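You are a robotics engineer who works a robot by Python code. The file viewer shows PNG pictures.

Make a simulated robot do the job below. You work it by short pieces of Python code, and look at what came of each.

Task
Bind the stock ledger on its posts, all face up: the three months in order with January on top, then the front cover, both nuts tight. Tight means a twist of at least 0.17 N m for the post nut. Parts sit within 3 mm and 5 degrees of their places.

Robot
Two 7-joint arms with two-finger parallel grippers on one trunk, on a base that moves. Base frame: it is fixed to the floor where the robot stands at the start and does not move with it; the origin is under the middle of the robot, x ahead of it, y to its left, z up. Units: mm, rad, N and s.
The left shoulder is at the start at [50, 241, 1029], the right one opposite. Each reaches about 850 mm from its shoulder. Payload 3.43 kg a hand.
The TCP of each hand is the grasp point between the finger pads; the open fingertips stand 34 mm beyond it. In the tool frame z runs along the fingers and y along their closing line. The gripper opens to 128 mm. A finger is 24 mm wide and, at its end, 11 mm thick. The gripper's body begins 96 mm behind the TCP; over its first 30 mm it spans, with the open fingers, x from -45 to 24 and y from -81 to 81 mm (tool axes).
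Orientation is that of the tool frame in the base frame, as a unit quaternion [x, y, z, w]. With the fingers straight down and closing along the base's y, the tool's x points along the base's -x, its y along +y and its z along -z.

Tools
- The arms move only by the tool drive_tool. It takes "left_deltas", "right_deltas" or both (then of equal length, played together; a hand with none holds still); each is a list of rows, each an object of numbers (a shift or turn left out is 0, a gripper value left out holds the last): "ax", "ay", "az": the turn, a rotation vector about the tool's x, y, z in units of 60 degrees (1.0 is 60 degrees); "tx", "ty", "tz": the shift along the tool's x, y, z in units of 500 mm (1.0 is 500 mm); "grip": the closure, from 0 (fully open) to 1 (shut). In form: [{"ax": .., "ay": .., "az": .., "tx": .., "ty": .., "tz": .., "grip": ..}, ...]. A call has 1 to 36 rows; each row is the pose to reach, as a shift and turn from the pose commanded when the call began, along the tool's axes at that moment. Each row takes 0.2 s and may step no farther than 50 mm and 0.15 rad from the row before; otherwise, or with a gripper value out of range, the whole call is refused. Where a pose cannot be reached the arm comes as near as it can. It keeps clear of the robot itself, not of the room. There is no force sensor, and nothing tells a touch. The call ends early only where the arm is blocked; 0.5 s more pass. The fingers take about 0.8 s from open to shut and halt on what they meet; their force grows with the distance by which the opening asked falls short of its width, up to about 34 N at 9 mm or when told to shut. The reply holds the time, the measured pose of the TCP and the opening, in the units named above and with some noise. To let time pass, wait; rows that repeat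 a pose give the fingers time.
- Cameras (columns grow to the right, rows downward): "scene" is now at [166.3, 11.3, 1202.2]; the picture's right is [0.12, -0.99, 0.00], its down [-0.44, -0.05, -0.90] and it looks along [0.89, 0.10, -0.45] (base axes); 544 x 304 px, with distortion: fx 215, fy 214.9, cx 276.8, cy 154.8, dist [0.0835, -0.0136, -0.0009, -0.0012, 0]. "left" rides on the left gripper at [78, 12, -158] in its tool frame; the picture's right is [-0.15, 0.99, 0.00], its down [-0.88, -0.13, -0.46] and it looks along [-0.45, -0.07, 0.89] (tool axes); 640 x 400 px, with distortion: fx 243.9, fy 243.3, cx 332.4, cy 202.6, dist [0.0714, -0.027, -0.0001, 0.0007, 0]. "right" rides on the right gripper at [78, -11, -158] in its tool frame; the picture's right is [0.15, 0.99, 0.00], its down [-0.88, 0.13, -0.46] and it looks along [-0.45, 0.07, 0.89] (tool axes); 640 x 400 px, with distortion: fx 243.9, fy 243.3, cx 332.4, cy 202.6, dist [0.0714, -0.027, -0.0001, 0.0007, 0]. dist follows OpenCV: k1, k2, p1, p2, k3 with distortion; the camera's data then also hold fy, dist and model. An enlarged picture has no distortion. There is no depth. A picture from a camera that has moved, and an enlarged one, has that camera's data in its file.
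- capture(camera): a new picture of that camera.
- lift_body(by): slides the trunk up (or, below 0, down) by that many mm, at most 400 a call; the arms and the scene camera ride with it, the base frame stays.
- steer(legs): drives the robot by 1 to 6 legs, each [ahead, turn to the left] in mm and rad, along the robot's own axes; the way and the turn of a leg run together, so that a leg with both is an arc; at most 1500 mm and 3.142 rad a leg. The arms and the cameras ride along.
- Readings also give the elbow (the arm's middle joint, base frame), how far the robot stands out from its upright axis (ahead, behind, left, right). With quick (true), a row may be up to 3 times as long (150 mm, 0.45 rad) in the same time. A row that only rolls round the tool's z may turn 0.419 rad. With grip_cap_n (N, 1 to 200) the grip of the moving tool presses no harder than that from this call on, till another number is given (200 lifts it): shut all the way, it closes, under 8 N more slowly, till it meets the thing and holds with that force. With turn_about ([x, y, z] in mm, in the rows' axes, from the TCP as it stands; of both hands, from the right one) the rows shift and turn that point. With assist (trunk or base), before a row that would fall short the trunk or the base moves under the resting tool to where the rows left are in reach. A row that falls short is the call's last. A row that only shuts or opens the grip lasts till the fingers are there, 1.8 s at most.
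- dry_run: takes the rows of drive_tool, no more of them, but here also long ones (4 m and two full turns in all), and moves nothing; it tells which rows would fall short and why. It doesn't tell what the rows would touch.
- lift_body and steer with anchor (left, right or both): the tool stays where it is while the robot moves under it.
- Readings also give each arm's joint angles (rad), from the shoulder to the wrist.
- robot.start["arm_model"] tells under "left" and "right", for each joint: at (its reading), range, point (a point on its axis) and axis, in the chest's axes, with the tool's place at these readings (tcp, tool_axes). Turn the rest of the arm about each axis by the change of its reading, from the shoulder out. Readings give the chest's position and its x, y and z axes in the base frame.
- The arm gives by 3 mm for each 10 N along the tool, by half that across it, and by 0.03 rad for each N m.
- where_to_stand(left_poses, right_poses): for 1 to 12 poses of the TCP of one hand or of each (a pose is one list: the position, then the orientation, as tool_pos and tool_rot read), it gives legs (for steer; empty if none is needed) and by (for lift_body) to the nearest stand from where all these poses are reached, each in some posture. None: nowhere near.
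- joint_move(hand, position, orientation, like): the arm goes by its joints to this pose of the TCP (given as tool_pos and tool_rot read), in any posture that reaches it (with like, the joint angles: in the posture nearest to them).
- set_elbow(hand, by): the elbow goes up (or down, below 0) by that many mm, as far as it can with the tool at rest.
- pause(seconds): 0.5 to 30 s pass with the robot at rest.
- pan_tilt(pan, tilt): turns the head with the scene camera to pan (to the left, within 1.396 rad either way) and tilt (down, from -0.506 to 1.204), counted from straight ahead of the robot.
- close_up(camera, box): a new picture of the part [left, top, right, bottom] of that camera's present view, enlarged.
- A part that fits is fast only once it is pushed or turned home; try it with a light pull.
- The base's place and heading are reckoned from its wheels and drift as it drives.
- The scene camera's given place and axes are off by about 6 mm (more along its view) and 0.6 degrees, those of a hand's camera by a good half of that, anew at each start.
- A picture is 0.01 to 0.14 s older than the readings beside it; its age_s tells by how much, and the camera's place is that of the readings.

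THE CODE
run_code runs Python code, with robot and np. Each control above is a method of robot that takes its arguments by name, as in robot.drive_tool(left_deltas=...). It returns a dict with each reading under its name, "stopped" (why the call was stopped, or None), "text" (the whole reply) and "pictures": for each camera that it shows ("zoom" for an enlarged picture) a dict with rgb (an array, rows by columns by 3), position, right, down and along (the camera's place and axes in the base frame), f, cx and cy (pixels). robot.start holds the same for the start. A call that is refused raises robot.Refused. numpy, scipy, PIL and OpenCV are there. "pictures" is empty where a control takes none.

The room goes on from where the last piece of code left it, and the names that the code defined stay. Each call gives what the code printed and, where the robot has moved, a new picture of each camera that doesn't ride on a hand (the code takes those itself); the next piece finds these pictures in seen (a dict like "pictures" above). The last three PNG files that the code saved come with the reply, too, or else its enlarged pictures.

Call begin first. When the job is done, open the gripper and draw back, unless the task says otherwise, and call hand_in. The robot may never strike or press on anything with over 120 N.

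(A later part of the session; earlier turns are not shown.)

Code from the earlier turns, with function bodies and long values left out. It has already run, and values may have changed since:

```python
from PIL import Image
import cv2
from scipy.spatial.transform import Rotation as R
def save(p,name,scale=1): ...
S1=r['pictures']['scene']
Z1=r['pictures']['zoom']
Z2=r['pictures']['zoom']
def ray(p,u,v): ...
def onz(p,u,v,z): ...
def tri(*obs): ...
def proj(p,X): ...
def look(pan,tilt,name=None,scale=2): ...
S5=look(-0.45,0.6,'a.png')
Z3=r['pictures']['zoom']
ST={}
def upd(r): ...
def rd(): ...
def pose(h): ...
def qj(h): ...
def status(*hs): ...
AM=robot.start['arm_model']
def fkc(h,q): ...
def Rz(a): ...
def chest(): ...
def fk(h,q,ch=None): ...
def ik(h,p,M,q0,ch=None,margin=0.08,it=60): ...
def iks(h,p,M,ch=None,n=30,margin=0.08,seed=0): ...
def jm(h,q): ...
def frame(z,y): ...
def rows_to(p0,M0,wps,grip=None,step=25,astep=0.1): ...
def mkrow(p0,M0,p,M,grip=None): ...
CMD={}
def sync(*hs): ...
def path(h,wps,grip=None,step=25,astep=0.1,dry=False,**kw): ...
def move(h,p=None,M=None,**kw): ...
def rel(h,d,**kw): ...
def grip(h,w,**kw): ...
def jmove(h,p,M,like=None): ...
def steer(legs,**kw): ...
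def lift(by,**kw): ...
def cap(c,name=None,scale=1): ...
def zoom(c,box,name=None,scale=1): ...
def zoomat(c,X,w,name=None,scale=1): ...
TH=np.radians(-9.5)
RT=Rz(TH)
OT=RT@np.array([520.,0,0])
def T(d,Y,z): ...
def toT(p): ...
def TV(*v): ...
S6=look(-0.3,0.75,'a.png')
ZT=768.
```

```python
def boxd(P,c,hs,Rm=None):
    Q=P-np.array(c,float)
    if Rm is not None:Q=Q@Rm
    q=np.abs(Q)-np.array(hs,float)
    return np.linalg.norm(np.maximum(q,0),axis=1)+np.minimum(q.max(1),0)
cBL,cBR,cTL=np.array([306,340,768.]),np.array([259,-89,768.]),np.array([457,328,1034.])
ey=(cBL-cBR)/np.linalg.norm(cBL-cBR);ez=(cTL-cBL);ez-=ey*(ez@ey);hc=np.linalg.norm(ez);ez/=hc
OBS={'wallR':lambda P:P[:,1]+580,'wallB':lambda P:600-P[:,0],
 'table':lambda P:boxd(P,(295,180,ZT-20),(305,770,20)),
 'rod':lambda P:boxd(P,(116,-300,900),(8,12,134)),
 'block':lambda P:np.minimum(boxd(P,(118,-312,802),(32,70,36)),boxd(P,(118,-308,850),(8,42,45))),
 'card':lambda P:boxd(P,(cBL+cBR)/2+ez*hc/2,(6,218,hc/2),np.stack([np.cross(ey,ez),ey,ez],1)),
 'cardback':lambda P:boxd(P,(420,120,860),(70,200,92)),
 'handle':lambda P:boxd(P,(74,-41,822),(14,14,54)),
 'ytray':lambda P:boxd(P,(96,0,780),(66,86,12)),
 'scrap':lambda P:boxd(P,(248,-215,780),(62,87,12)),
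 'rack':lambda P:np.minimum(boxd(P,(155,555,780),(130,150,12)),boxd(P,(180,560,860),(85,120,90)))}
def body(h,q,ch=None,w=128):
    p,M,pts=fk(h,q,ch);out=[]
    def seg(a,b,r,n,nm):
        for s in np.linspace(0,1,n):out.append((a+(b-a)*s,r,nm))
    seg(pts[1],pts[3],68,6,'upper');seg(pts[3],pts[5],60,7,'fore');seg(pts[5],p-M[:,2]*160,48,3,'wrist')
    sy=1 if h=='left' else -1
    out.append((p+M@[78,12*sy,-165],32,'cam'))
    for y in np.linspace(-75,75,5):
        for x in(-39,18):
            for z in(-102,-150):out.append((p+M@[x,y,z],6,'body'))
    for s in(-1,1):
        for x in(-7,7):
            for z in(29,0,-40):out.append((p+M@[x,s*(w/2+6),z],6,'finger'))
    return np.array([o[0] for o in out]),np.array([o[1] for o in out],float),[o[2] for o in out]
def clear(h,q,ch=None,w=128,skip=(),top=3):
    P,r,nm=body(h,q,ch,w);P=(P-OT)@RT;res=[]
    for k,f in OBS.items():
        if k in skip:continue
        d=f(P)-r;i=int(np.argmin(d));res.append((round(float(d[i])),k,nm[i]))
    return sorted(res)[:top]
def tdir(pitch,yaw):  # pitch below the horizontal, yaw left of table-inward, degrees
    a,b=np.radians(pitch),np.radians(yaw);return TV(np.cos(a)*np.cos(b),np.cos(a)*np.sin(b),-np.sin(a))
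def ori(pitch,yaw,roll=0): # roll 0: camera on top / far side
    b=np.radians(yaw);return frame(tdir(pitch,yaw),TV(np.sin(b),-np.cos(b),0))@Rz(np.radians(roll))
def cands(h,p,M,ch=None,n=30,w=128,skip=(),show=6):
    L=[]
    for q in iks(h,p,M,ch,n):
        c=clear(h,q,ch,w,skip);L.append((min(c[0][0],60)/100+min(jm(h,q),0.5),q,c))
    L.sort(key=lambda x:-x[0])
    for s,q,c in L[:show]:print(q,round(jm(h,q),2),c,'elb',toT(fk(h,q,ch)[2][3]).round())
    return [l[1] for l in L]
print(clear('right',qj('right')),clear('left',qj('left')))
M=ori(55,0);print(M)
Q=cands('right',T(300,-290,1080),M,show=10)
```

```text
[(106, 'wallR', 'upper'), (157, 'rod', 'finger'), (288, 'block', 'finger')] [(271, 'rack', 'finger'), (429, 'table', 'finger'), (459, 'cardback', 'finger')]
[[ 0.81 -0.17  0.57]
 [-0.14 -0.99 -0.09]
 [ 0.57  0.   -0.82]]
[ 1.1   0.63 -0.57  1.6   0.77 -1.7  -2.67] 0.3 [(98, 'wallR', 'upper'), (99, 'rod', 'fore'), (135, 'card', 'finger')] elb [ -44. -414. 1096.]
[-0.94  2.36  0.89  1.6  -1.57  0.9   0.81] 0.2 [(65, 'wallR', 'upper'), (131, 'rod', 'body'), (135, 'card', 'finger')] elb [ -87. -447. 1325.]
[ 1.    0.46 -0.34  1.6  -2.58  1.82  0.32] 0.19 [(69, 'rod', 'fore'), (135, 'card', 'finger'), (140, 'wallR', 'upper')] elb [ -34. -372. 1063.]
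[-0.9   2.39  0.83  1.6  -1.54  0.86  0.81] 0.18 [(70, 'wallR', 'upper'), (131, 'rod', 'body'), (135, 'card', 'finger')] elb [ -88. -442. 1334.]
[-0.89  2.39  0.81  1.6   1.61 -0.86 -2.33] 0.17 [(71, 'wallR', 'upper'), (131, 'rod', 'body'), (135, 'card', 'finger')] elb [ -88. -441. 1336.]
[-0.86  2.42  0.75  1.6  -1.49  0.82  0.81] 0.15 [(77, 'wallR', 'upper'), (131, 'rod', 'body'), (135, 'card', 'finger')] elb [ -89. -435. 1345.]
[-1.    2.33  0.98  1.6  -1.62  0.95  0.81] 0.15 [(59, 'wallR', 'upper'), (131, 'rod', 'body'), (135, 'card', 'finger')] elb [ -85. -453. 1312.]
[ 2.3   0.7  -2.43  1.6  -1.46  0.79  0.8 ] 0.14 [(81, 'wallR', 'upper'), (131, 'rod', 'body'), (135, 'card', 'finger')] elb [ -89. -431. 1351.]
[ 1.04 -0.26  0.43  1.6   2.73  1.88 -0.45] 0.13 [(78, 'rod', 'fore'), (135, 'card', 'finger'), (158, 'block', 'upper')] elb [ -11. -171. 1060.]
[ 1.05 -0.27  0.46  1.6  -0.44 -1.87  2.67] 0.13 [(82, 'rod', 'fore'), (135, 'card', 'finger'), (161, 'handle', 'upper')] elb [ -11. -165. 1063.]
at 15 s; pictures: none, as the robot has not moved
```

```python
print(toT(pose('right')[0]))
def sim(h,wps,q0=None,ch=None,w=128,skip=()):
    q=qj(h) if q0 is None else q0;p0,M0,_=fk(h,q,ch);worst=(999,);wm=9;we=0
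    for p,M in rows_to(p0,M0,wps,step=30,astep=0.15):
        q,e=ik(h,p,M,q,ch,margin=0.01);worst=min(worst,clear(h,q,ch,w,skip)[0]);wm=min(wm,jm(h,q));we=max(we,e)
    print('sim',worst,'jm',round(wm,2),'err',round(we,3),'q',q);return q
w=[(T(200,-260,1200),ori(60,0,-179)),(T(200,-260,1200),ori(60,0,-90)),(T(220,-260,1200),ori(60,0,0))]
sim('right',w)
path('right',w,astep=0.14);status('right');print(clear('right',qj('right')))
P1=cap('right','r.png',2)
```

```text
[  76.32 -169.3  1216.3 ]
sim (41, 'wallR', 'upper') jm 0.03 err 0 q [ 1.87  0.85 -1.3   1.69 -1.71  1.68  0.8 ]
right [ 686.3 -380.  1199.7] z [0.497, -0.084, -0.864] y [-0.167, -0.986, 0.0] w 128.0 q [ 2.02  0.87 -1.52  1.7  -1.62  1.57  0.82] elb [348.5, -530.2, 1293.7]
base [190.6, -32.4, -0.17] chest [187.9, -31.6, 1200.8] out [578.0, 280.0, 607.0, 529.0]
[(45, 'wallR', 'upper'), (169, 'rod', 'finger'), (227, 'card', 'finger')]
at 22 s; pictures: scene, r.png
```

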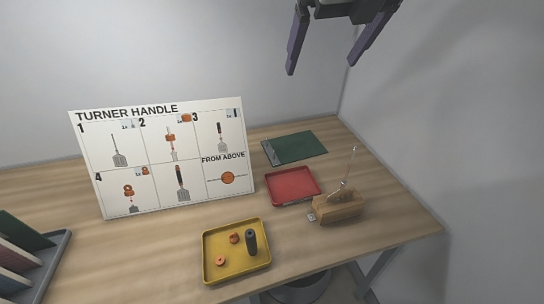

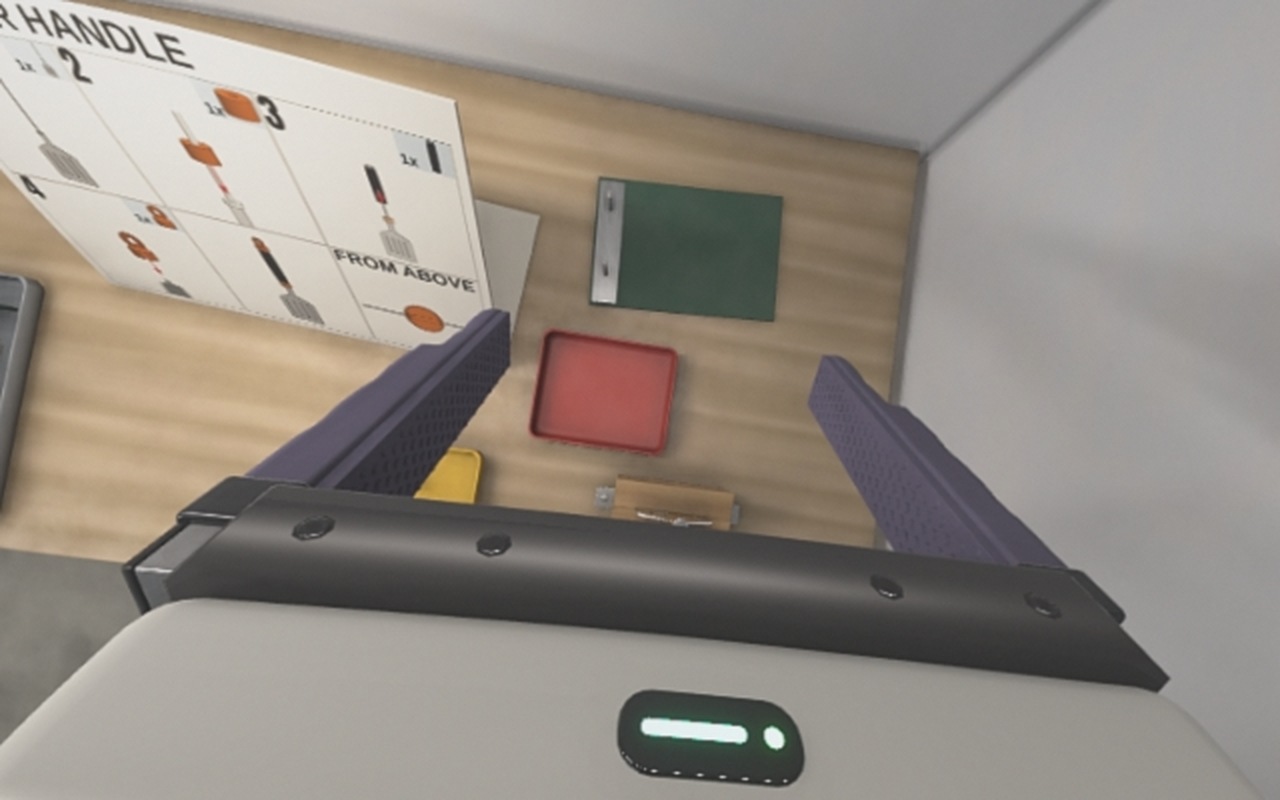

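```python
ZA=zoom('right',[280,75,410,172],'a.png',2)
for z in (1100,1000,900,820):
    for pit in (50,):
        print(z);sim('right',[(T(330,-240,1100),ori(pit,0,0)),(T(385,-215,z),ori(pit,0,0))])
```

```text
1100
sim (47, 'card', 'finger') jm 0.5 err 0 q [ 1.75  0.55 -1.62  1.24 -1.9   1.13  0.77]
1000
sim (33, 'card', 'finger') jm 0.5 err 0 q [ 1.6   0.57 -1.69  1.27 -2.04  0.98  0.88]
900
sim (21, 'rod', 'fore') jm 0.5 err 0 q [ 1.44  0.52 -1.75  1.19 -2.17  0.81  0.98]
820
sim (-34, 'rod', 'fore') jm 0.5 err 0 q [ 1.3   0.44 -1.78  1.02 -2.26  0.67  1.02]
at 22 s; pictures: a.png
```

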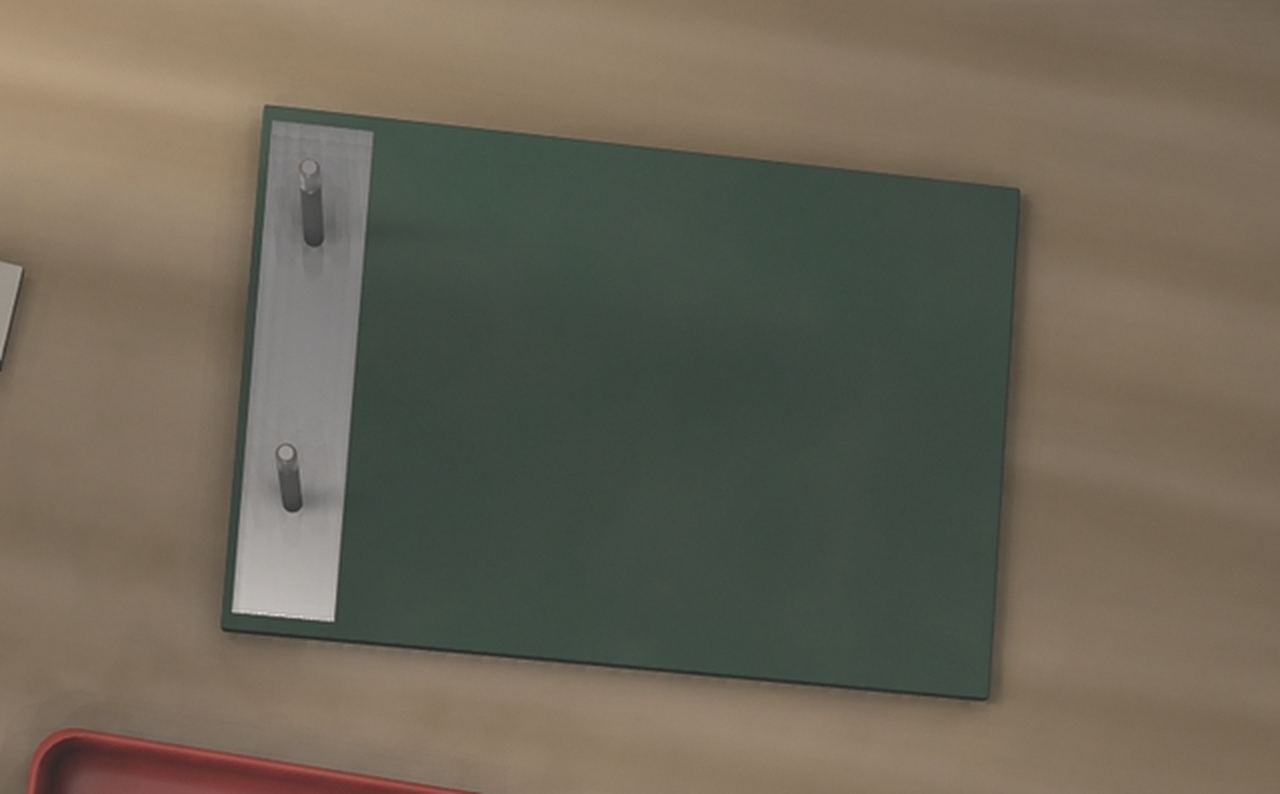

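```python
def gpath(h,wps,minc=25,w=None,skip=(),n=6,step=30,astep=0.14,quiet=False,**kw):
    w=ST[h+'_grip_width'] if w is None else w
    rows=rows_to(*CMD[h],wps,step=step,astep=astep)
    while rows:
        q=qj(h);worst=(999,);we=0
        for p,M in rows[:2*n]:
            q,e=ik(h,p,M,q,margin=0.01);worst=min(worst,clear(h,q,None,w,skip)[0]);we=max(we,e)
        if worst[0]<minc or we>0.02:
            print('guard stop',worst,we,q);return False
        if not path(h,rows[:n],step=49,astep=0.149,**kw):return False
        rows=rows[n:]
    if not quiet:print(h,'at',toT(pose(h)[0]),'q',qj(h),clear(h,qj(h),None,w,skip))
    return True
gpath('right',[(T(300,-260,1150),ori(55,0,0)),(T(400,-290,1000),ori(55,-10,0))])
P2=cap('right','r.png',1)
ZB=zoomat('right',T(440,-290,780),230,'a.png',2)
```

```text
right at [ 400.58 -289.94  999.3 ] q [ 1.61  0.55 -1.68  1.04 -1.92  1.05  0.78] [(104, 'card', 'finger'), (106, 'rod', 'fore'), (125, 'wallR', 'upper')]
at 26 s; pictures: scene, r.png, a.png
```

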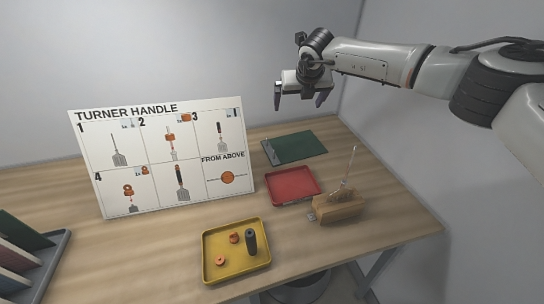

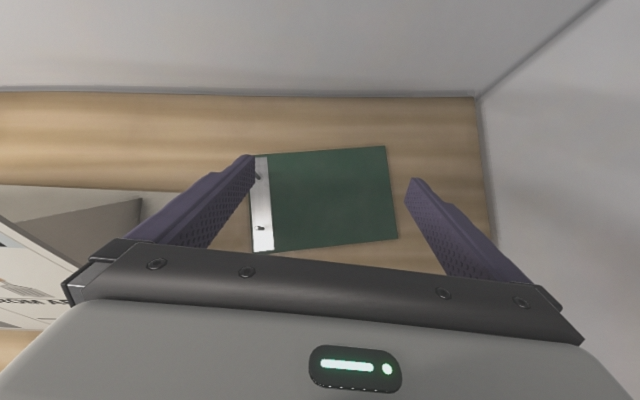

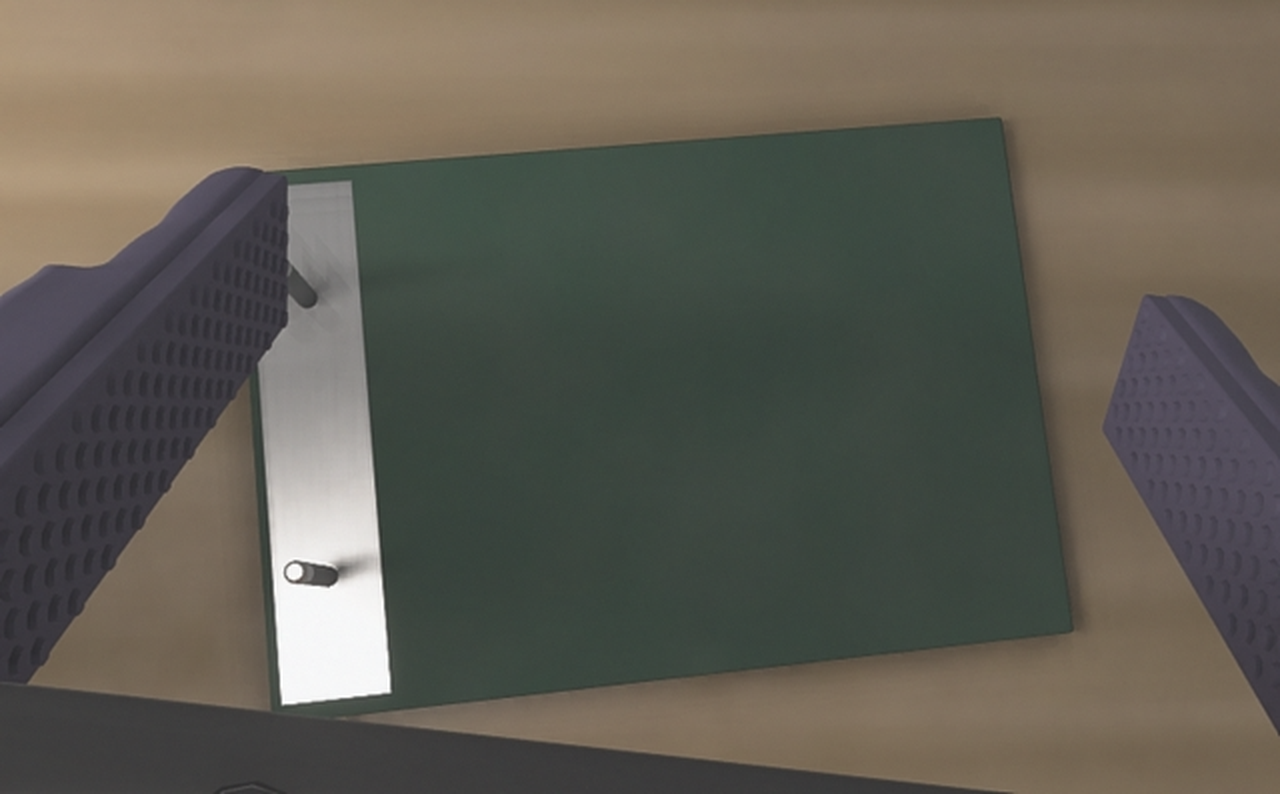

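```python
def o(p,u,v,s=2): return (p,(u+.5)/s-.5,(v+.5)/s-.5)
for n,ob in dict(BR=[o(ZA,1020,189),o(ZB,1001,118)],FR=[o(ZA,988,696),o(ZB,1072,631)],stripBR=[o(ZA,373,131),o(ZB,352,181)],stripFR=[o(ZA,335,621),o(ZB,391,692)],stripFL=[o(ZA,232,612),o(ZB,281,705)],
   ntop=[o(ZA,286,452),o(ZB,294,571)],nbot=[o(ZA,292,502),o(ZB,327,575)],fbot=[o(ZA,314,237),o(ZB,307,297)]).items():
    X,e=tri(*ob);print(n,toT(X),e)
for n,(u,v,z) in dict(BL=(265,106,771),FL=(222,627,771),ftop=(309,167,813)).items(): print(n,toT(onz(*o(ZA,u,v),z)))
# look at rack with left hand
sim('left',[(T(60,450,1200),ori(70,0,179))])
print(toT(pose('left')[0]))
```

```text
BR [ 522.19 -405.75  780.39] [1.21, 1.21]
FR [ 364.45 -413.41  781.08] [1.16, 1.16]
stripBR [ 511.74 -207.11  771.28] [0.63, 0.63]
stripFR [ 359.35 -215.49  777.75] [0.67, 0.67]
stripFL [ 357.66 -185.06  777.7 ] [0.61, 0.61]
ntop [ 393.26 -198.48  820.72] [0.61, 0.61]
nbot [ 393.45 -198.13  776.06] [0.64, 0.64]
fbot [ 475.98 -193.62  772.49] [0.37, 0.37]
BL [ 514.68 -173.37  771.  ]
FL [ 354.67 -181.43  771.  ]
ftop [ 477.96 -193.04  813.  ]
sim (216, 'rack', 'finger') jm 0.07 err 0 q [ 2.45 -0.34  1.75  1.85  1.09  1.45  1.73]
[ -23.27  523.97 1232.5 ]
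at 26 s; pictures: none, as the robot has not moved
```

```python
gpath('right',[(T(300,-260,1150),ori(55,0,0)),(T(260,-220,1180),ori(55,0,0))])
gpath('left',[(T(60,560,1080),ori(80,0,180))])
PL1=cap('left','l.png',2)
ZL1=zoomat('left',T(130,560,850),260,'a.png',2)
```

```text
right at [ 260.56 -220.9  1180.4 ] q [ 1.99  0.76 -1.58  1.66 -1.73  1.44  0.91] [(71, 'wallR', 'upper'), (173, 'card', 'finger'), (185, 'rod', 'finger')]
left at [  58.88  557.79 1078.1 ] q [2.22 0.04 1.85 1.62 1.09 1.28 1.63] [(100, 'rack', 'finger'), (276, 'table', 'finger'), (335, 'cardback', 'finger')]
at 30 s; pictures: scene, l.png, a.png
```

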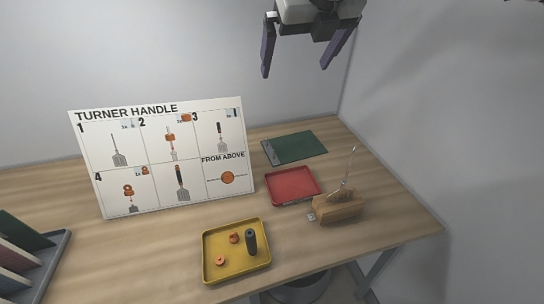

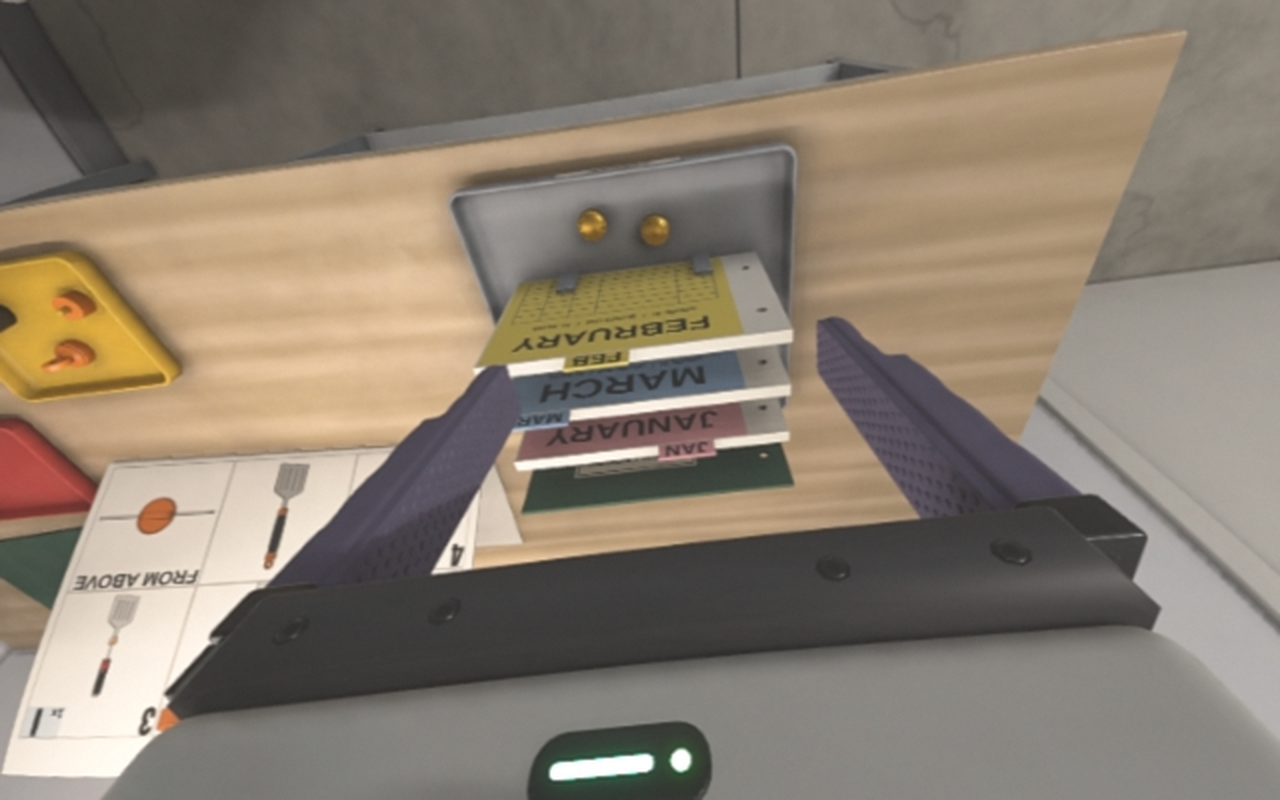

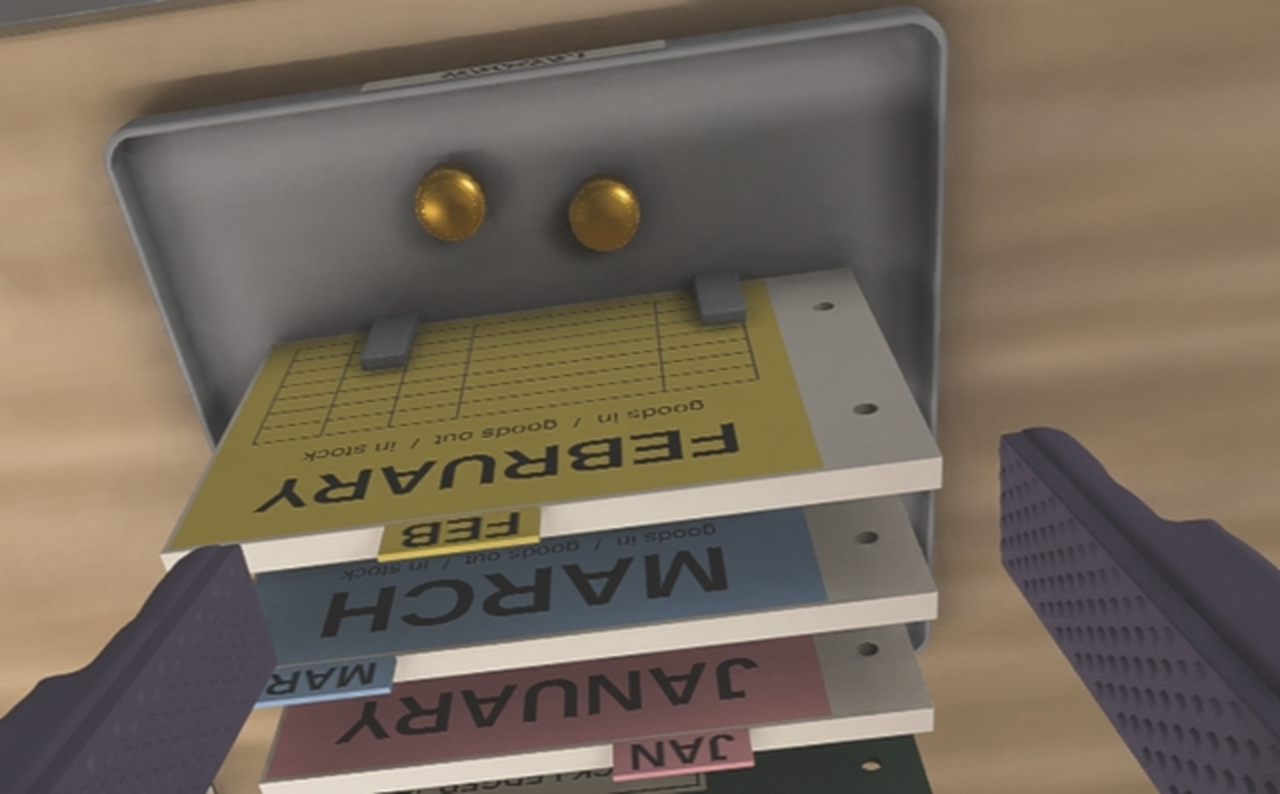

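```python
def chT(d,Y,hd,z): return (T(d,Y,z),RT@Rz(np.radians(hd)))
print('robot at',toT(ST['chest position']))
q0=qj('right')
for (d,Y,hd,z) in [(-327,0,0,1200),(-290,0,0,1200),(-290,60,0,1200),(-290,60,10,1200),(-290,0,15,1200),(-290,0,15,1120),(-290,-50,25,1200),(-290,100,0,1120)]:
  for pit,yaw in [(60,0),(60,15),(50,0),(70,10)]:
    M=ori(pit,yaw,0);p=T(393.5,-198,796)-M[:,2]*16
    ch=chT(d,Y,hd,z);q=q0.copy()
    pa,Ma,_=fk('right',q,ch)
    for pp,MM in rows_to(pa,Ma,[(p+[0,0,250],M),(p,M)],step=40,astep=0.2): q,e=ik('right',pp,MM,q,ch,margin=0.02)
    print((d,Y,hd,z),pit,yaw,round(e,3),q,clear('right',q,ch,40,skip=('table',)))
```

```text
robot at [-328.95   -0.78 1199.9 ]
(-327, 0, 0, 1200) 60 0 0.0 [ 1.32  0.31 -1.77  0.81 -1.92  0.77  0.72] [(-12, 'rod', 'fore'), (17, 'card', 'body'), (37, 'cardback', 'body')]
(-327, 0, 0, 1200) 60 15 0.0 [ 1.29  0.36 -1.69  0.78 -1.74  0.72  0.26] [(-25, 'rod', 'fore'), (31, 'card', 'body'), (54, 'cardback', 'body')]
(-327, 0, 0, 1200) 50 0 0.0 [ 1.3   0.41 -1.82  1.02 -2.29  0.66  1.1 ] [(-36, 'rod', 'fore'), (18, 'card', 'body'), (41, 'cardback', 'body')]
(-327, 0, 0, 1200) 70 10 0.0 [ 1.3   0.1  -1.63  0.29 -1.58  0.94  0.03] [(14, 'rod', 'fore'), (22, 'card', 'body'), (42, 'cardback', 'body')]
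(-290, 0, 0, 1200) 60 0 0.0 [ 1.34  0.44 -1.82  1.09 -2.05  0.8   0.94] [(-10, 'rod', 'fore'), (17, 'card', 'body'), (37, 'cardback', 'body')]
(-290, 0, 0, 1200) 60 15 0.0 [ 1.32  0.5  -1.76  1.08 -1.89  0.71  0.5 ] [(-15, 'rod', 'fore'), (31, 'card', 'body'), (54, 'cardback', 'body')]
(-290, 0, 0, 1200) 50 0 0.0 [ 1.31  0.51 -1.85  1.25 -2.43  0.74  1.27] [(-38, 'rod', 'fore'), (18, 'card', 'body'), (41, 'cardback', 'body')]
(-290, 0, 0, 1200) 70 10 0.0 [ 1.34  0.36 -1.73  0.83 -1.71  0.92  0.39] [(3, 'rod', 'fore'), (22, 'card', 'body'), (42, 'cardback', 'body')]
(-290, 60, 0, 1200) 60 0 0.0 [ 1.34  0.56 -1.8   1.1  -2.    0.76  0.81] [(-9, 'rod', 'fore'), (17, 'card', 'body'), (37, 'cardback', 'body')]
(-290, 60, 0, 1200) 60 15 0.0 [ 1.3   0.61 -1.73  1.06 -1.79  0.69  0.32] [(-19, 'rod', 'fore'), (31, 'card', 'body'), (54, 'cardback', 'body')]
(-290, 60, 0, 1200) 50 0 0.0 [ 1.29  0.64 -1.82  1.26 -2.38  0.66  1.15] [(-34, 'rod', 'fore'), (18, 'card', 'body'), (41, 'cardback', 'body')]
(-290, 60, 0, 1200) 70 10 0.0 [ 1.33  0.46 -1.71  0.83 -1.66  0.9   0.25] [(5, 'rod', 'fore'), (22, 'card', 'body'), (42, 'cardback', 'body')]
(-290, 60, 10, 1200) 60 0 0.0 [ 1.35  0.86 -1.84  1.34 -2.1   0.75  0.98] [(-1, 'rod', 'fore'), (17, 'card', 'body'), (37, 'cardback', 'body')]
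(-290, 60, 10, 1200) 60 15 0.0 [ 1.32  0.91 -1.8   1.3  -1.88  0.64  0.51] [(-5, 'rod', 'fore'), (31, 'card', 'body'), (54, 'cardback', 'body')]
(-290, 60, 10, 1200) 50 0 0.0 [ 1.3   0.92 -1.86  1.47 -2.5   0.68  1.32] [(-28, 'rod', 'fore'), (18, 'card', 'body'), (41, 'cardback', 'body')]
(-290, 60, 10, 1200) 70 10 0.0 [ 1.35  0.8  -1.77  1.13 -1.72  0.86  0.43] [(16, 'rod', 'fore'), (22, 'card', 'body'), (42, 'cardback', 'body')]
(-290, 0, 15, 1200) 60 0 0.0 [ 1.37  0.89 -1.87  1.44 -2.2   0.82  1.18] [(9, 'rod', 'fore'), (17, 'card', 'body'), (37, 'cardback', 'body')]
(-290, 0, 15, 1200) 60 15 0.0 [ 1.34  0.95 -1.84  1.42 -2.05  0.68  0.77] [(6, 'rod', 'fore'), (31, 'card', 'body'), (54, 'cardback', 'body')]
(-290, 0, 15, 1200) 50 0 0.0 [ 1.31  0.93 -1.9   1.56 -2.58  0.79  1.49] [(-19, 'rod', 'fore'), (18, 'card', 'body'), (41, 'cardback', 'body')]
(-290, 0, 15, 1200) 70 10 0.0 [ 1.37  0.84 -1.81  1.26 -1.81  0.87  0.65] [(22, 'card', 'body'), (26, 'rod', 'fore'), (42, 'cardback', 'body')]
(-290, 0, 15, 1120) 60 0 0.0 [ 1.52  0.96 -1.83  1.57 -2.09  0.97  1.1 ] [(-11, 'rod', 'fore'), (17, 'card', 'body'), (37, 'cardback', 'body')]
(-290, 0, 15, 1120) 60 15 0.0 [ 1.49  1.03 -1.79  1.55 -1.95  0.85  0.71] [(-11, 'rod', 'fore'), (31, 'card', 'body'), (54, 'cardback', 'body')]
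(-290, 0, 15, 1120) 50 0 0.0 [ 1.48  1.02 -1.87  1.7  -2.41  0.92  1.35] [(-37, 'rod', 'fore'), (18, 'card', 'body'), (41, 'cardback', 'body')]
(-290, 0, 15, 1120) 70 10 0.0 [ 1.52  0.91 -1.77  1.38 -1.77  1.04  0.64] [(0, 'rod', 'fore'), (22, 'card', 'body'), (42, 'cardback', 'body')]
(-290, -50, 25, 1200) 60 0 0.0 [ 1.39  1.05 -1.93  1.6  -2.29  0.87  1.39] [(17, 'card', 'body'), (28, 'rod', 'fore'), (37, 'cardback', 'body')]
(-290, -50, 25, 1200) 60 15 0.0 [ 1.37  1.12 -1.91  1.6  -2.2   0.7   1.03] [(27, 'rod', 'fore'), (31, 'card', 'body'), (54, 'cardback', 'body')]
(-290, -50, 25, 1200) 50 0 0.0 [ 1.34  1.07 -1.97  1.7  -2.65  0.88  1.68] [(1, 'rod', 'fore'), (18, 'card', 'body'), (41, 'cardback', 'body')]
(-290, -50, 25, 1200) 70 10 0.0 [ 1.4   1.03 -1.87  1.45 -1.9   0.87  0.87] [(22, 'card', 'body'), (42, 'cardback', 'body'), (50, 'rod', 'fore')]
(-290, 100, 0, 1120) 60 0 0.0 [ 1.47  0.71 -1.75  1.23 -1.9   0.88  0.69] [(-26, 'rod', 'fore'), (17, 'card', 'body'), (37, 'cardback', 'body')]
(-290, 100, 0, 1120) 60 15 0.0 [ 1.43  0.74 -1.68  1.17 -1.71  0.83  0.23] [(-41, 'rod', 'fore'), (31, 'card', 'body'), (54, 'cardback', 'body')]
(-290, 100, 0, 1120) 50 0 0.0 [ 1.43  0.79 -1.78  1.4  -2.2   0.74  0.96] [(-45, 'rod', 'fore'), (18, 'card', 'body'), (41, 'cardback', 'body')]
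(-290, 100, 0, 1120) 70 10 0.0 [ 1.46  0.6  -1.68  0.96 -1.62  1.04  0.21] [(-20, 'rod', 'fore'), (22, 'card', 'body'), (42, 'cardback', 'body')]
at 30 s; pictures: none, as the robot has not moved
```

```python
def camdir_pose(h,target,dist,pitch,yaw,roll):
    # tool pose such that target lies 'dist' from the camera, a little above the picture centre
    M=ori(pitch,yaw,roll);sy=1 if h=='left' else -1
    c=np.array([78,12*sy,-158.]);v=np.array([-0.27,-0.04*sy,0.96]);v/=np.linalg.norm(v)
    return np.array(target)-M@(c+v*dist),M
tg=T(170,540,880)
VL=[(tg,420,80,0,180),(tg,400,60,0,180),(tg,400,55,30,180),(tg,400,60,30,120),(tg,400,50,0,90),(tg,420,45,-15,30),(tg,380,70,-15,0)]
q=qj('left')
for v in VL:
    p,M=camdir_pose('left',*v);print(toT(p));q=sim('left',[(p,M)],q0=q)
```

```text
[  92.2   544.83 1116.07]
sim (114, 'rack', 'finger') jm 0.4 err 0 q [ 2.23 -0.    1.83  1.51  1.06  1.37  1.76]
[  30.46  544.03 1061.27]
sim (94, 'rack', 'finger') jm 0.4 err 0 q [2.44 0.11 1.92 1.99 1.39 1.09 1.15]
[  33.92  466.09 1048.42]
sim (72, 'rack', 'finger') jm 0.09 err 0 q [ 2.45 -0.32  2.12  2.42  1.87  0.79  1.43]
[  69.94  454.35 1067.07]
sim (77, 'rack', 'finger') jm 0.07 err 0 q [ 2.53 -0.33  2.21  2.25  1.51  0.68  2.89]
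[  21.16  509.79 1051.11]
sim (94, 'rack', 'finger') jm 0.24 err 0 q [2.67 0.2  2.01 2.21 1.53 0.92 2.4 ]
[  15.71  558.57 1074.05]
sim (99, 'rack', 'finger') jm 0.01 err 0.565 q [2.36 0.13 1.82 2.   1.66 1.56 2.99]
[ 123.12  549.22 1083.48]
sim (32, 'rack', 'finger') jm 0.01 err 0.56 q [ 2.96  0.65  2.56  1.67  2.85 -0.68  2.29]
at 30 s; pictures: none, as the robot has not moved
```

```python
VL=[(tg,420,80,0,180),(tg,420,60,0,180),(tg,420,60,10,225),(tg,420,55,0,270),(tg,430,50,-5,315),(tg,430,50,-10,360),(tg,420,65,-10,360)]
CAL={'left':[],'right':[],'scene':[]}
def calshot(h):
    z=zoom(h,[172,50,492,250]);CAL[h].append(z);return z
for i,v in enumerate(VL):
    p,M=camdir_pose('left',*v)
    if not gpath('left',[(p,M)],minc=50):break
    rd();calshot('left')
def mosaic(ps,name,cols=2):
    ims=[p['rgb'] if isinstance(p,dict) else p for p in ps];H=max(i.shape[0] for i in ims);W=max(i.shape[1] for i in ims)
    rows=(len(ims)+cols-1)//cols;A=np.zeros((H*rows,W*cols,3),np.uint8)
    for k,i in enumerate(ims):A[k//cols*H:k//cols*H+i.shape[0],k%cols*W:k%cols*W+i.shape[1]]=i
    Image.fromarray(A).save(name)
mosaic(CAL['left'],'a.png',3)
```

```text
left at [  90.14  543.05 1116.  ] q [ 2.24 -0.01  1.84  1.51  1.04  1.36  1.77] [(132, 'rack', 'finger'), (314, 'table', 'finger'), (316, 'cardback', 'finger')]
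left at [  16.49  544.51 1077.  ] q [2.48 0.09 1.87 2.01 1.34 1.12 1.15] [(114, 'rack', 'finger'), (275, 'table', 'finger'), (357, 'cardback', 'finger')]
left at [  25.97  542.35 1082.  ] q [2.52 0.03 1.92 2.05 1.35 0.99 0.55] [(114, 'rack', 'finger'), (257, 'table', 'finger'), (380, 'cardback', 'finger')]
left at [  32.05  576.32 1084.1 ] q [ 2.65  0.25  1.95  1.91  1.25  0.98 -0.4 ] [(119, 'rack', 'finger'), (248, 'table', 'finger'), (373, 'cardback', 'finger')]
left at [  31.49  575.41 1095.3 ] q [ 2.67  0.29  1.92  1.89  1.28  1.07 -1.31] [(114, 'rack', 'finger'), (265, 'table', 'finger'), (361, 'cardback', 'finger')]
left at [  36.24  558.57 1099.6 ] q [ 2.68  0.28  1.93  1.89  1.23  1.12 -2.12] [(122, 'rack', 'finger'), (299, 'table', 'finger'), (363, 'cardback', 'finger')]
left at [  97.06  547.76 1118.4 ] q [ 2.45  0.11  1.99  1.62  1.1   1.2  -1.68] [(134, 'rack', 'finger'), (316, 'table', 'finger'), (318, 'cardback', 'finger')]
at 45 s; pictures: scene, a.png
```

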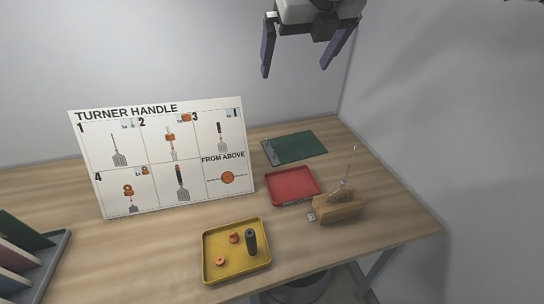

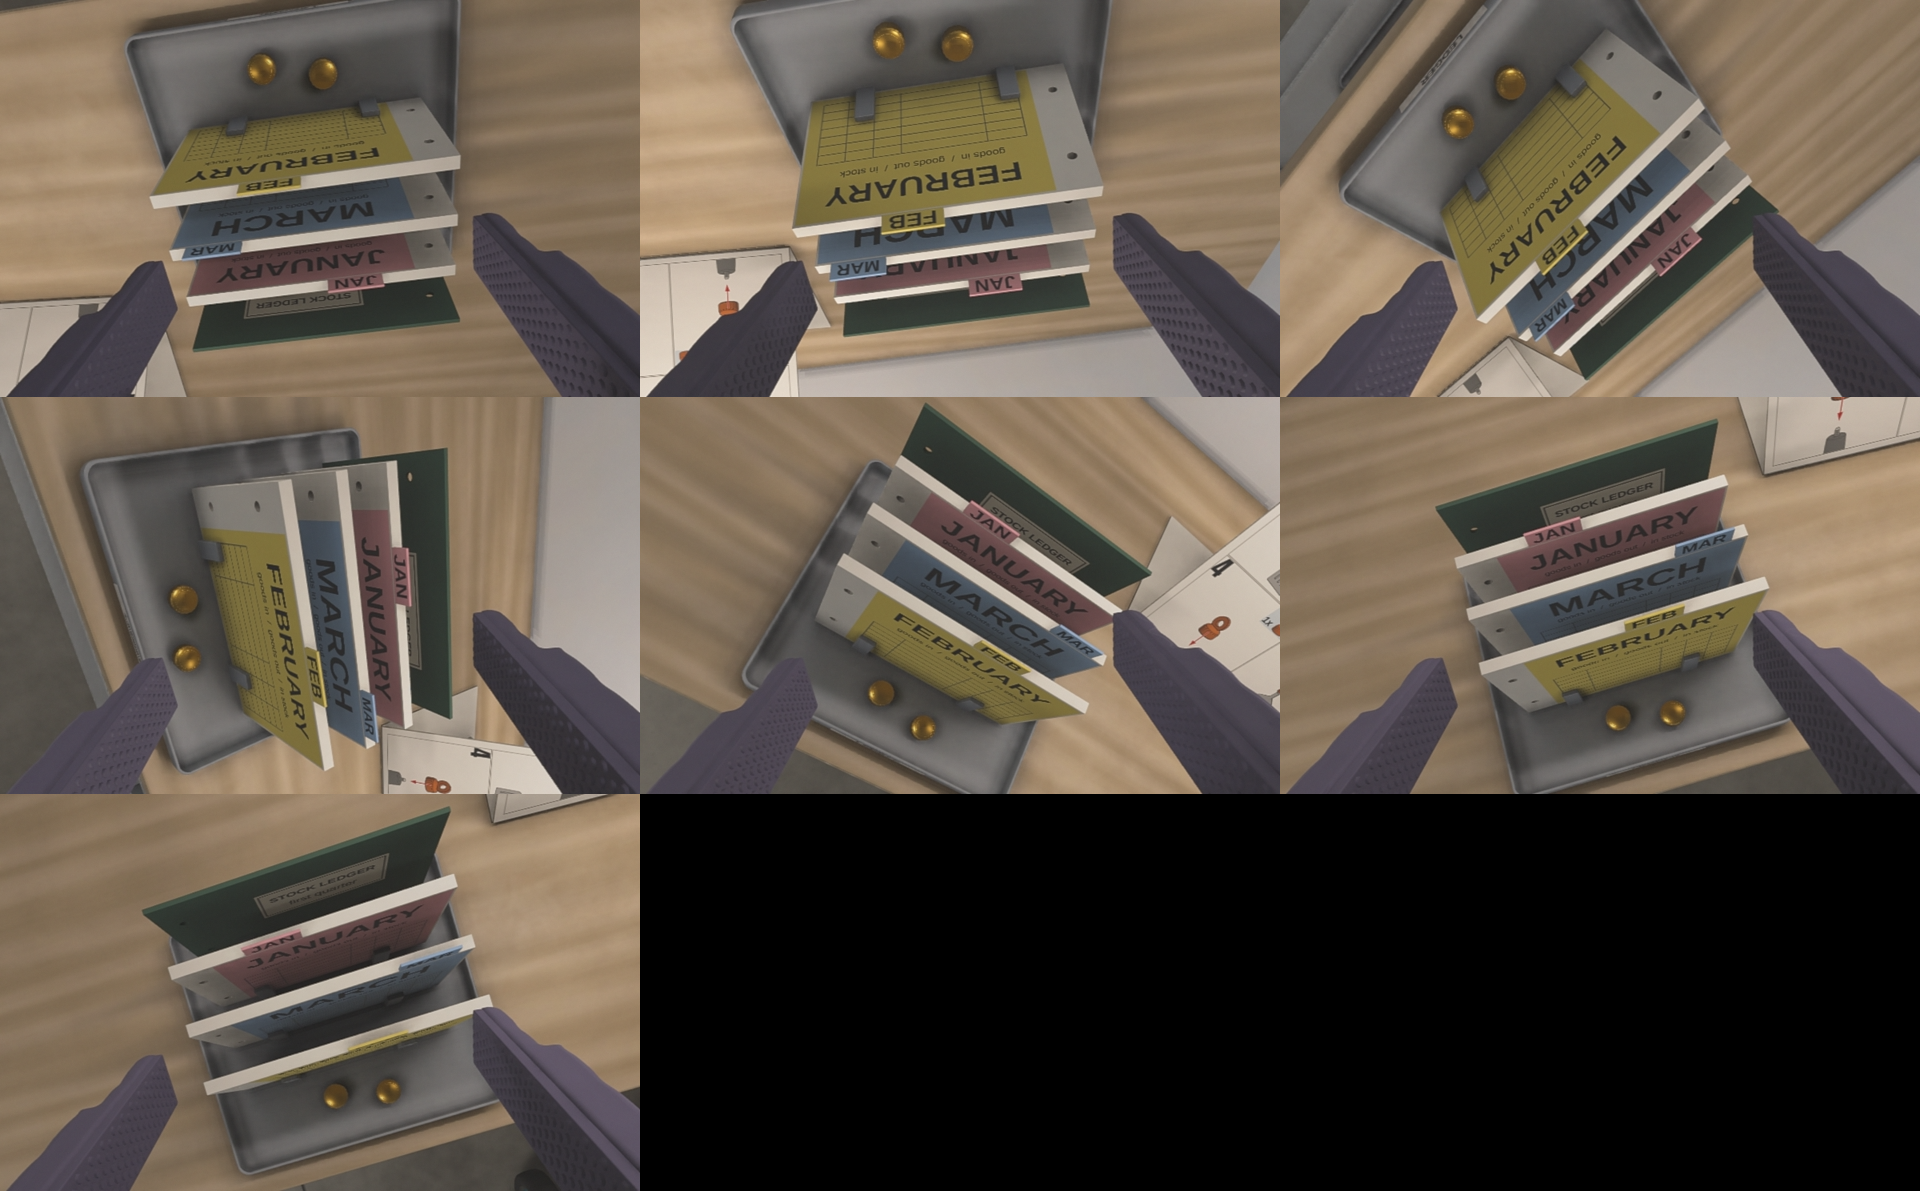

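```python
from scipy.sparse import lil_matrix
sift=cv2.SIFT_create(contrastThreshold=0.02)
def feats(p,cam):
    g=cv2.cvtColor(p['rgb'],cv2.COLOR_RGB2GRAY);g2=cv2.resize(g,None,fx=2,fy=2,interpolation=cv2.INTER_CUBIC)
    k,d=sift.detectAndCompute(g2,None)
    return (np.array([x.pt for x in k])-0.25+0.5)/2-0.5,d
def CM(p):
    U,_,Vt=np.linalg.svd(np.stack([p['right'],p['down'],p['along']],1));return U@Vt
def corr(p,dl):
    C=CM(p);C2=C@R.from_rotvec(dl[:3]).as_matrix();q=dict(p)
    q['position']=np.array(p['position'])+C@dl[3:6];q['right'],q['down'],q['along']=C2.T;return q
def tracks(views,cams,gate=5,zr=(740,1060)):
    F=[feats(p,c) for p,c in zip(views,cams)];par={}
    def find(a):
        while par.setdefault(a,a)!=a:a=par[a]
        return a
    bf=cv2.BFMatcher()
    for i in range(len(views)):
        for j in range(i+1,len(views)):
            for m,n in bf.knnMatch(F[i][1],F[j][1],k=2):
                if m.distance>0.7*n.distance:continue
                a,b=F[i][0][m.queryIdx],F[j][0][m.trainIdx]
                if cams[i]==cams[j] and np.linalg.norm(a-b)<4:continue
                X,e=tri((views[i],*a),(views[j],*b))
                if max(e)<gate and zr[0]<X[2]<zr[1]: par[find((i,tuple(a.round(2))))]=find((j,tuple(b.round(2))))
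    G={}
    for a in list(par):G.setdefault(find(a),[]).append(a)
    return [[(i,*uv) for i,uv in g] for g in G.values() if len(set(i for i,_ in g))==len(g) and len(g)>=2]
def BA(views,cams,TR,fixed={},sp=0.5,sr=0.001):
    names=sorted(set(cams));nv=len(views)
    X0=np.array([tri(*[(views[i],u,v) for i,u,v in t])[0] for t in TR])
    oi=np.array([i for t in TR for i,u,v in t]);ok=np.array([k for k,t in enumerate(TR) for _ in t]);uv=np.array([[u,v] for t in TR for i,u,v in t])
    Cs=np.array([CM(p) for p in views]);Ps=np.array([p['position'] for p in views]);fs=np.array([p['f'] for p in views]);cc=np.array([[p['cx'],p['cy']] for p in views]);ci=np.array([names.index(c) for c in cams]);nc=len(names)
    pri=np.array([[.006]*3+[4.]*3 if n!='scene' else [.01]*3+[6.]*3 for n in names]);mu=np.zeros((nc,6))
    for n,v in fixed.items():
        if n in names:pri[names.index(n)]*=0.03;mu[names.index(n)]=v
    def res(x):
        D=x[:6*nc].reshape(nc,6);E=x[6*nc:6*nc+6*nv].reshape(nv,6);X=x[6*nc+6*nv:].reshape(-1,3)
        dl=D[ci]+E;C2=Cs@R.from_rotvec(dl[:,:3]).as_matrix();P2=Ps+np.einsum('nij,nj->ni',Cs,dl[:,3:])
        c=np.einsum('nji,nj->ni',C2[oi],X[ok]-P2[oi]);r=(c[:,:2]/c[:,2:]*fs[oi,None]+cc[oi]-uv)/0.5
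        r=r/(1+(r**2).sum(1,keepdims=True)/4)**0.35
        return np.r_[r.ravel(),((D-mu)/pri).ravel(),(E/np.array([sr]*3+[sp]*3)).ravel()]
    x0=np.r_[mu.ravel(),np.zeros(6*nv),X0.ravel()];S=lil_matrix((2*len(oi)+6*nc+6*nv,len(x0)))
    for k in range(len(oi)):
        for cols in (range(6*ci[oi[k]],6*ci[oi[k]]+6),range(6*nc+6*oi[k],6*nc+6*oi[k]+6),range(6*nc+6*nv+3*ok[k],6*nc+6*nv+3*ok[k]+3)):
            S[2*k,list(cols)]=1;S[2*k+1,list(cols)]=1
    for k in range(6*nc+6*nv):S[2*len(oi)+k,k]=1
    xs=np.r_[np.tile([1e-3]*3+[.4]*3,nc+nv),np.ones(X0.size)*.4]
    from scipy.optimize._numdiff import approx_derivative,group_columns
    import scipy.sparse as sp_,scipy.sparse.linalg as sl
    S=S.tocsr();gr=group_columns(S);x=x0/xs;f=lambda y:res(y*xs);lam=1e-4;r=f(x)
    for it in range(40):
        J=approx_derivative(f,x,method='2-point',abs_step=1e-4,sparsity=(S,gr));H=(J.T@J).tocsc()
        while lam<1e4:
            dx=sl.spsolve(H+lam*sp_.eye(len(x),format='csc'),-J.T@r);r2=f(x+dx)
            if r2@r2<r@r:break
            lam*=10
        if r@r-r2@r2<1e-3:break
        x=x+dx;r=r2;lam=max(lam/10,1e-6)
    xx=x*xs;D=xx[:6*nc].reshape(nc,6);E=xx[6*nc:6*nc+6*nv].reshape(nv,6)
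    cov=sl.spsolve(H,sp_.eye(len(x),6*nc,format='csc').toarray())[:6*nc];sd=(np.sqrt(np.diag(cov))*xs[:6*nc]).reshape(nc,6)
    print('tracks',len(TR),'obs per view',np.bincount(oi),'median px',np.median(np.abs(r[:2*len(oi)]))*.5)
    for n,d,s in zip(names,D,sd):print(n,'mrad',d[:3]*1e3,'mm',d[3:],'sd',s[:3]*1e3,s[3:])
    print('view dev rms',np.sqrt((E**2).mean(0))*[1e3,1e3,1e3,1,1,1])
    return dict(zip(names,D)),E,xx[6*nc+6*nv:].reshape(-1,3)
V=CAL['left'];TR=tracks(V,['left']*len(V));DL,E,XX=BA(V,['left']*len(V),TR)
```

```text
tracks 615 obs per view [292 199 206 180 272 296  38] median px 0.06821915917326593
left mrad [-0.4  -0.87  1.23] mm [ 1.19 -2.59 -0.3 ] sd [0.82 1.25 3.19] [0.34 0.85 3.86]
view dev rms [0.57 0.44 0.61 0.32 0.33 0.38]
at 45 s; pictures: none, as the robot has not moved
```

```python
VC=[corr(p,DL['left']+E[i]) for i,p in enumerate(V)]
def ms(i,u,v): return (VC[i],u-640*(i%3),v-397*(i//3))
def subpix(p,u,v,w=4):
    g=cv2.cvtColor(p['rgb'],cv2.COLOR_RGB2GRAY);c=cv2.cornerSubPix(g,np.array([[[u,v]]],np.float32),(w,w),(-1,-1),(3,50,1e-3))[0,0]
    return (p,float(c[0]),float(c[1])) if np.hypot(c[0]-u,c[1]-v)<2.5 else (p,u,v)
pts=dict(
 febTLf=[(0,460,156),(1,1102,185),(3,279,481),(4,835,567),(5,1483,675),(6,209,1094)],
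 febTLb=[(0,460,168),(1,1102,195),(3,290,480),(4,843,554),(5,1479,663),(6,204,1084)],
 febTRf=[(0,150,197),(1,793,228),(3,324,770),(4,1085,713),(5,1768,590)],
 febBLf=[(0,418,98),(1,1062,64),(3,192,488),(4,817,619)],
 febh1=[(0,430,141),(1,1072,156),(2,1657,95),(3,257,506),(4,846,592)],
 febh2=[(0,411,110),(1,1052,90),(2,1610,56),(3,211,506)],
 marTLf=[(0,457,214),(3,336,470),(4,868,517),(5,1470,620),(6,191,1037)],
 marTRb=[(0,169,261),(1,816,274),(5,1745,525),(6,472,936)],
 janTLf=[(0,455,265),(3,387,463),(4,895,467),(5,1457,568),(6,173,979)],
 janTRf=[(0,187,297),(3,403,729),(5,1727,488),(6,457,887)],
 covTL=[(0,459,321),(1,1089,306),(3,447,449),(4,925,404),(5,1437,507),(6,143,911)],
 covTR=[(0,193,352),(1,844,337),(3,452,717),(4,1151,573),(5,1717,420),(6,449,808)],
 covh=[(0,429,295),(3,410,477),(4,928,450),(5,1473,529)],
 nutR=[(0,262,69),(1,888,43),(2,1459,123),(3,187,657),(4,923,727),(5,1672,713),(6,388,1091)],
 nutL=[(0,323,74),(1,957,46),(2,1510,84),(3,184,599),(4,881,693),(5,1618,717),(6,336,1096)])
PT={}
for n,ob in pts.items():
    X,e=tri(*[ms(*x) for x in ob]);PT[n]=toT(X);print(n,toT(X),max(e))
```

```text
febTLf [122.65 640.16 928.73] 1.99
febTLb [131.16 640.17 930.55] 0.8
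febTRf [118.7  421.59 930.39] 1.27
febBLf [125.16 639.94 778.55] 1.41
febh1 [121.63 626.25 897.04] 1.12
febh2 [123.14 626.15 814.98] 0.47
marTLf [167.58 639.08 929.02] 2.06
marTRb [171.9  418.83 931.72] 1.22
janTLf [212.66 638.38 929.89] 1.26
janTRf [208.98 419.25 928.58] 1.46
covTL [263.42 640.52 939.83] 0.88
covTR [259.69 411.74 940.21] 0.98
covh [260.63 623.39 903.05] 0.45
nutR [ 76.41 501.48 788.81] 0.92
nutL [ 88.02 553.86 789.34] 0.6
at 45 s; pictures: none, as the robot has not moved
```

```python
for q in ([0,0.15,0,2.2,0,0.9,0],[0,0.15,0,2.2,0,-0.9,0],[0.3,0.15,-0.5,2.2,-1.57,0.9,0.8],[0.3,0.15,0.5,2.2,-1.57,0.9,0.8],[0.6,0.15,-0.4,2.2,-1.57,1.2,0.8]):
    p,M,pts_,_=fkc('right',np.array(q));print(q,'elb',pts_[3].round(),'wr',pts_[5].round(),'tcp',p.round(),'z',M[:,2],'x',M[:,0])
q0=qj('left');print(q0)
post_n=np.array([393.5,-198.]);post_f=np.array([475.5,-193.7]);mid=(post_n+post_f)/2;sd=(post_f-post_n)/np.linalg.norm(post_f-post_n)
Mg=frame([0,0,-1],TV(-sd[0],-sd[1],0));print(toT(OT+Mg[:,0]))
for (d,Y,hd,z) in [(-300,-130,-45,1200),(-300,-130,-45,1150),(-300,-100,-45,1150),(-300,-150,-35,1150),(-320,-130,-55,1150),(-300,-50,-60,1150)]:
    ch=chT(d,Y,hd,z);q=q0.copy();pa,Ma,_=fk('left',q,ch);p=T(*mid,811);worst=(999,)
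    for pp,MM in rows_to(pa,Ma,[(T(330,-196,1100),Mg),(T(400,-196,900),Mg),(p,Mg)],step=40,astep=0.2):
        q,e=ik('left',pp,MM,q,ch,margin=0.02);worst=min(worst,clear('left',q,ch,128,skip=('table',))[0])
    print((d,Y,hd,z),round(e,3),q,worst,clear('left',q,ch,100,skip=('table',)))
```

```text
[0, 0.15, 0, 2.2, 0, 0.9, 0] elb [  70. -288. -307.] wr [ 324. -263. -148.] tcp [ 334. -228.   85.] z [0.04 0.15 0.99] x [ 1.   -0.01 -0.04]
[0, 0.15, 0, 2.2, 0, -0.9, 0] elb [  70. -288. -307.] wr [ 324. -263. -148.] tcp [ 552. -273. -211.] z [ 0.96 -0.04 -0.26] x [-0.27 -0.14 -0.95]
[0.3, 0.15, -0.5, 2.2, -1.57, 0.9, 0.8] elb [ 158. -278. -289.] wr [ 330. -134.  -89.] tcp [329.  96. -34.] z [-0.    0.97  0.23] x [ 1.   -0.    0.04]
[0.3, 0.15, 0.5, 2.2, -1.57, 0.9, 0.8] elb [ 157. -297. -286.] wr [ 318. -394.  -51.] tcp [ 481. -277.   72.] z [0.69 0.5  0.52] x [ 0.57 -0.82  0.03]
[0.6, 0.15, -0.4, 2.2, -1.57, 1.2, 0.8] elb [ 239. -280. -244.] wr [ 351. -158.    7.] tcp [324.  76.   8.] z [-0.11  0.99  0.  ] x [0.92 0.11 0.37]
[ 2.45  0.11  1.99  1.62  1.1   1.2  -1.68]
[ 0.05 -1.    0.  ]
(-300, -130, -45, 1200) 0.0 [ 1.53  0.15  2.3   0.71  1.01  1.09 -1.47] (31, 'card', 'fore') [(31, 'card', 'fore'), (62, 'scrap', 'finger'), (69, 'cardback', 'body')]
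(-300, -130, -45, 1150) 0.0 [ 1.66  0.11  2.27  0.83  0.98  1.14 -1.51] (19, 'card', 'finger') [(31, 'card', 'fore'), (62, 'scrap', 'finger'), (69, 'cardback', 'body')]
(-300, -100, -45, 1150) 0.0 [ 1.62  0.1   2.27  0.71  0.97  1.18 -1.41] (17, 'card', 'finger') [(27, 'card', 'fore'), (62, 'scrap', 'finger'), (69, 'cardback', 'body')]
(-300, -150, -35, 1150) 0.0 [ 1.54  0.07  2.27  0.44  0.93  1.26 -1.33] (4, 'card', 'finger') [(22, 'card', 'fore'), (62, 'scrap', 'finger'), (69, 'cardback', 'body')]
(-320, -130, -55, 1150) 0.0 [ 1.7   0.31  2.26  0.94  0.98  1.09 -1.62] (31, 'card', 'fore') [(31, 'card', 'fore'), (62, 'scrap', 'finger'), (69, 'cardback', 'body')]
(-300, -50, -60, 1150) 0.0 [ 1.7   0.26  2.25  0.98  1.01  1.09 -1.52] (31, 'card', 'fore') [(31, 'card', 'fore'), (62, 'scrap', 'finger'), (69, 'cardback', 'body')]
at 45 s; pictures: none, as the robot has not moved
```

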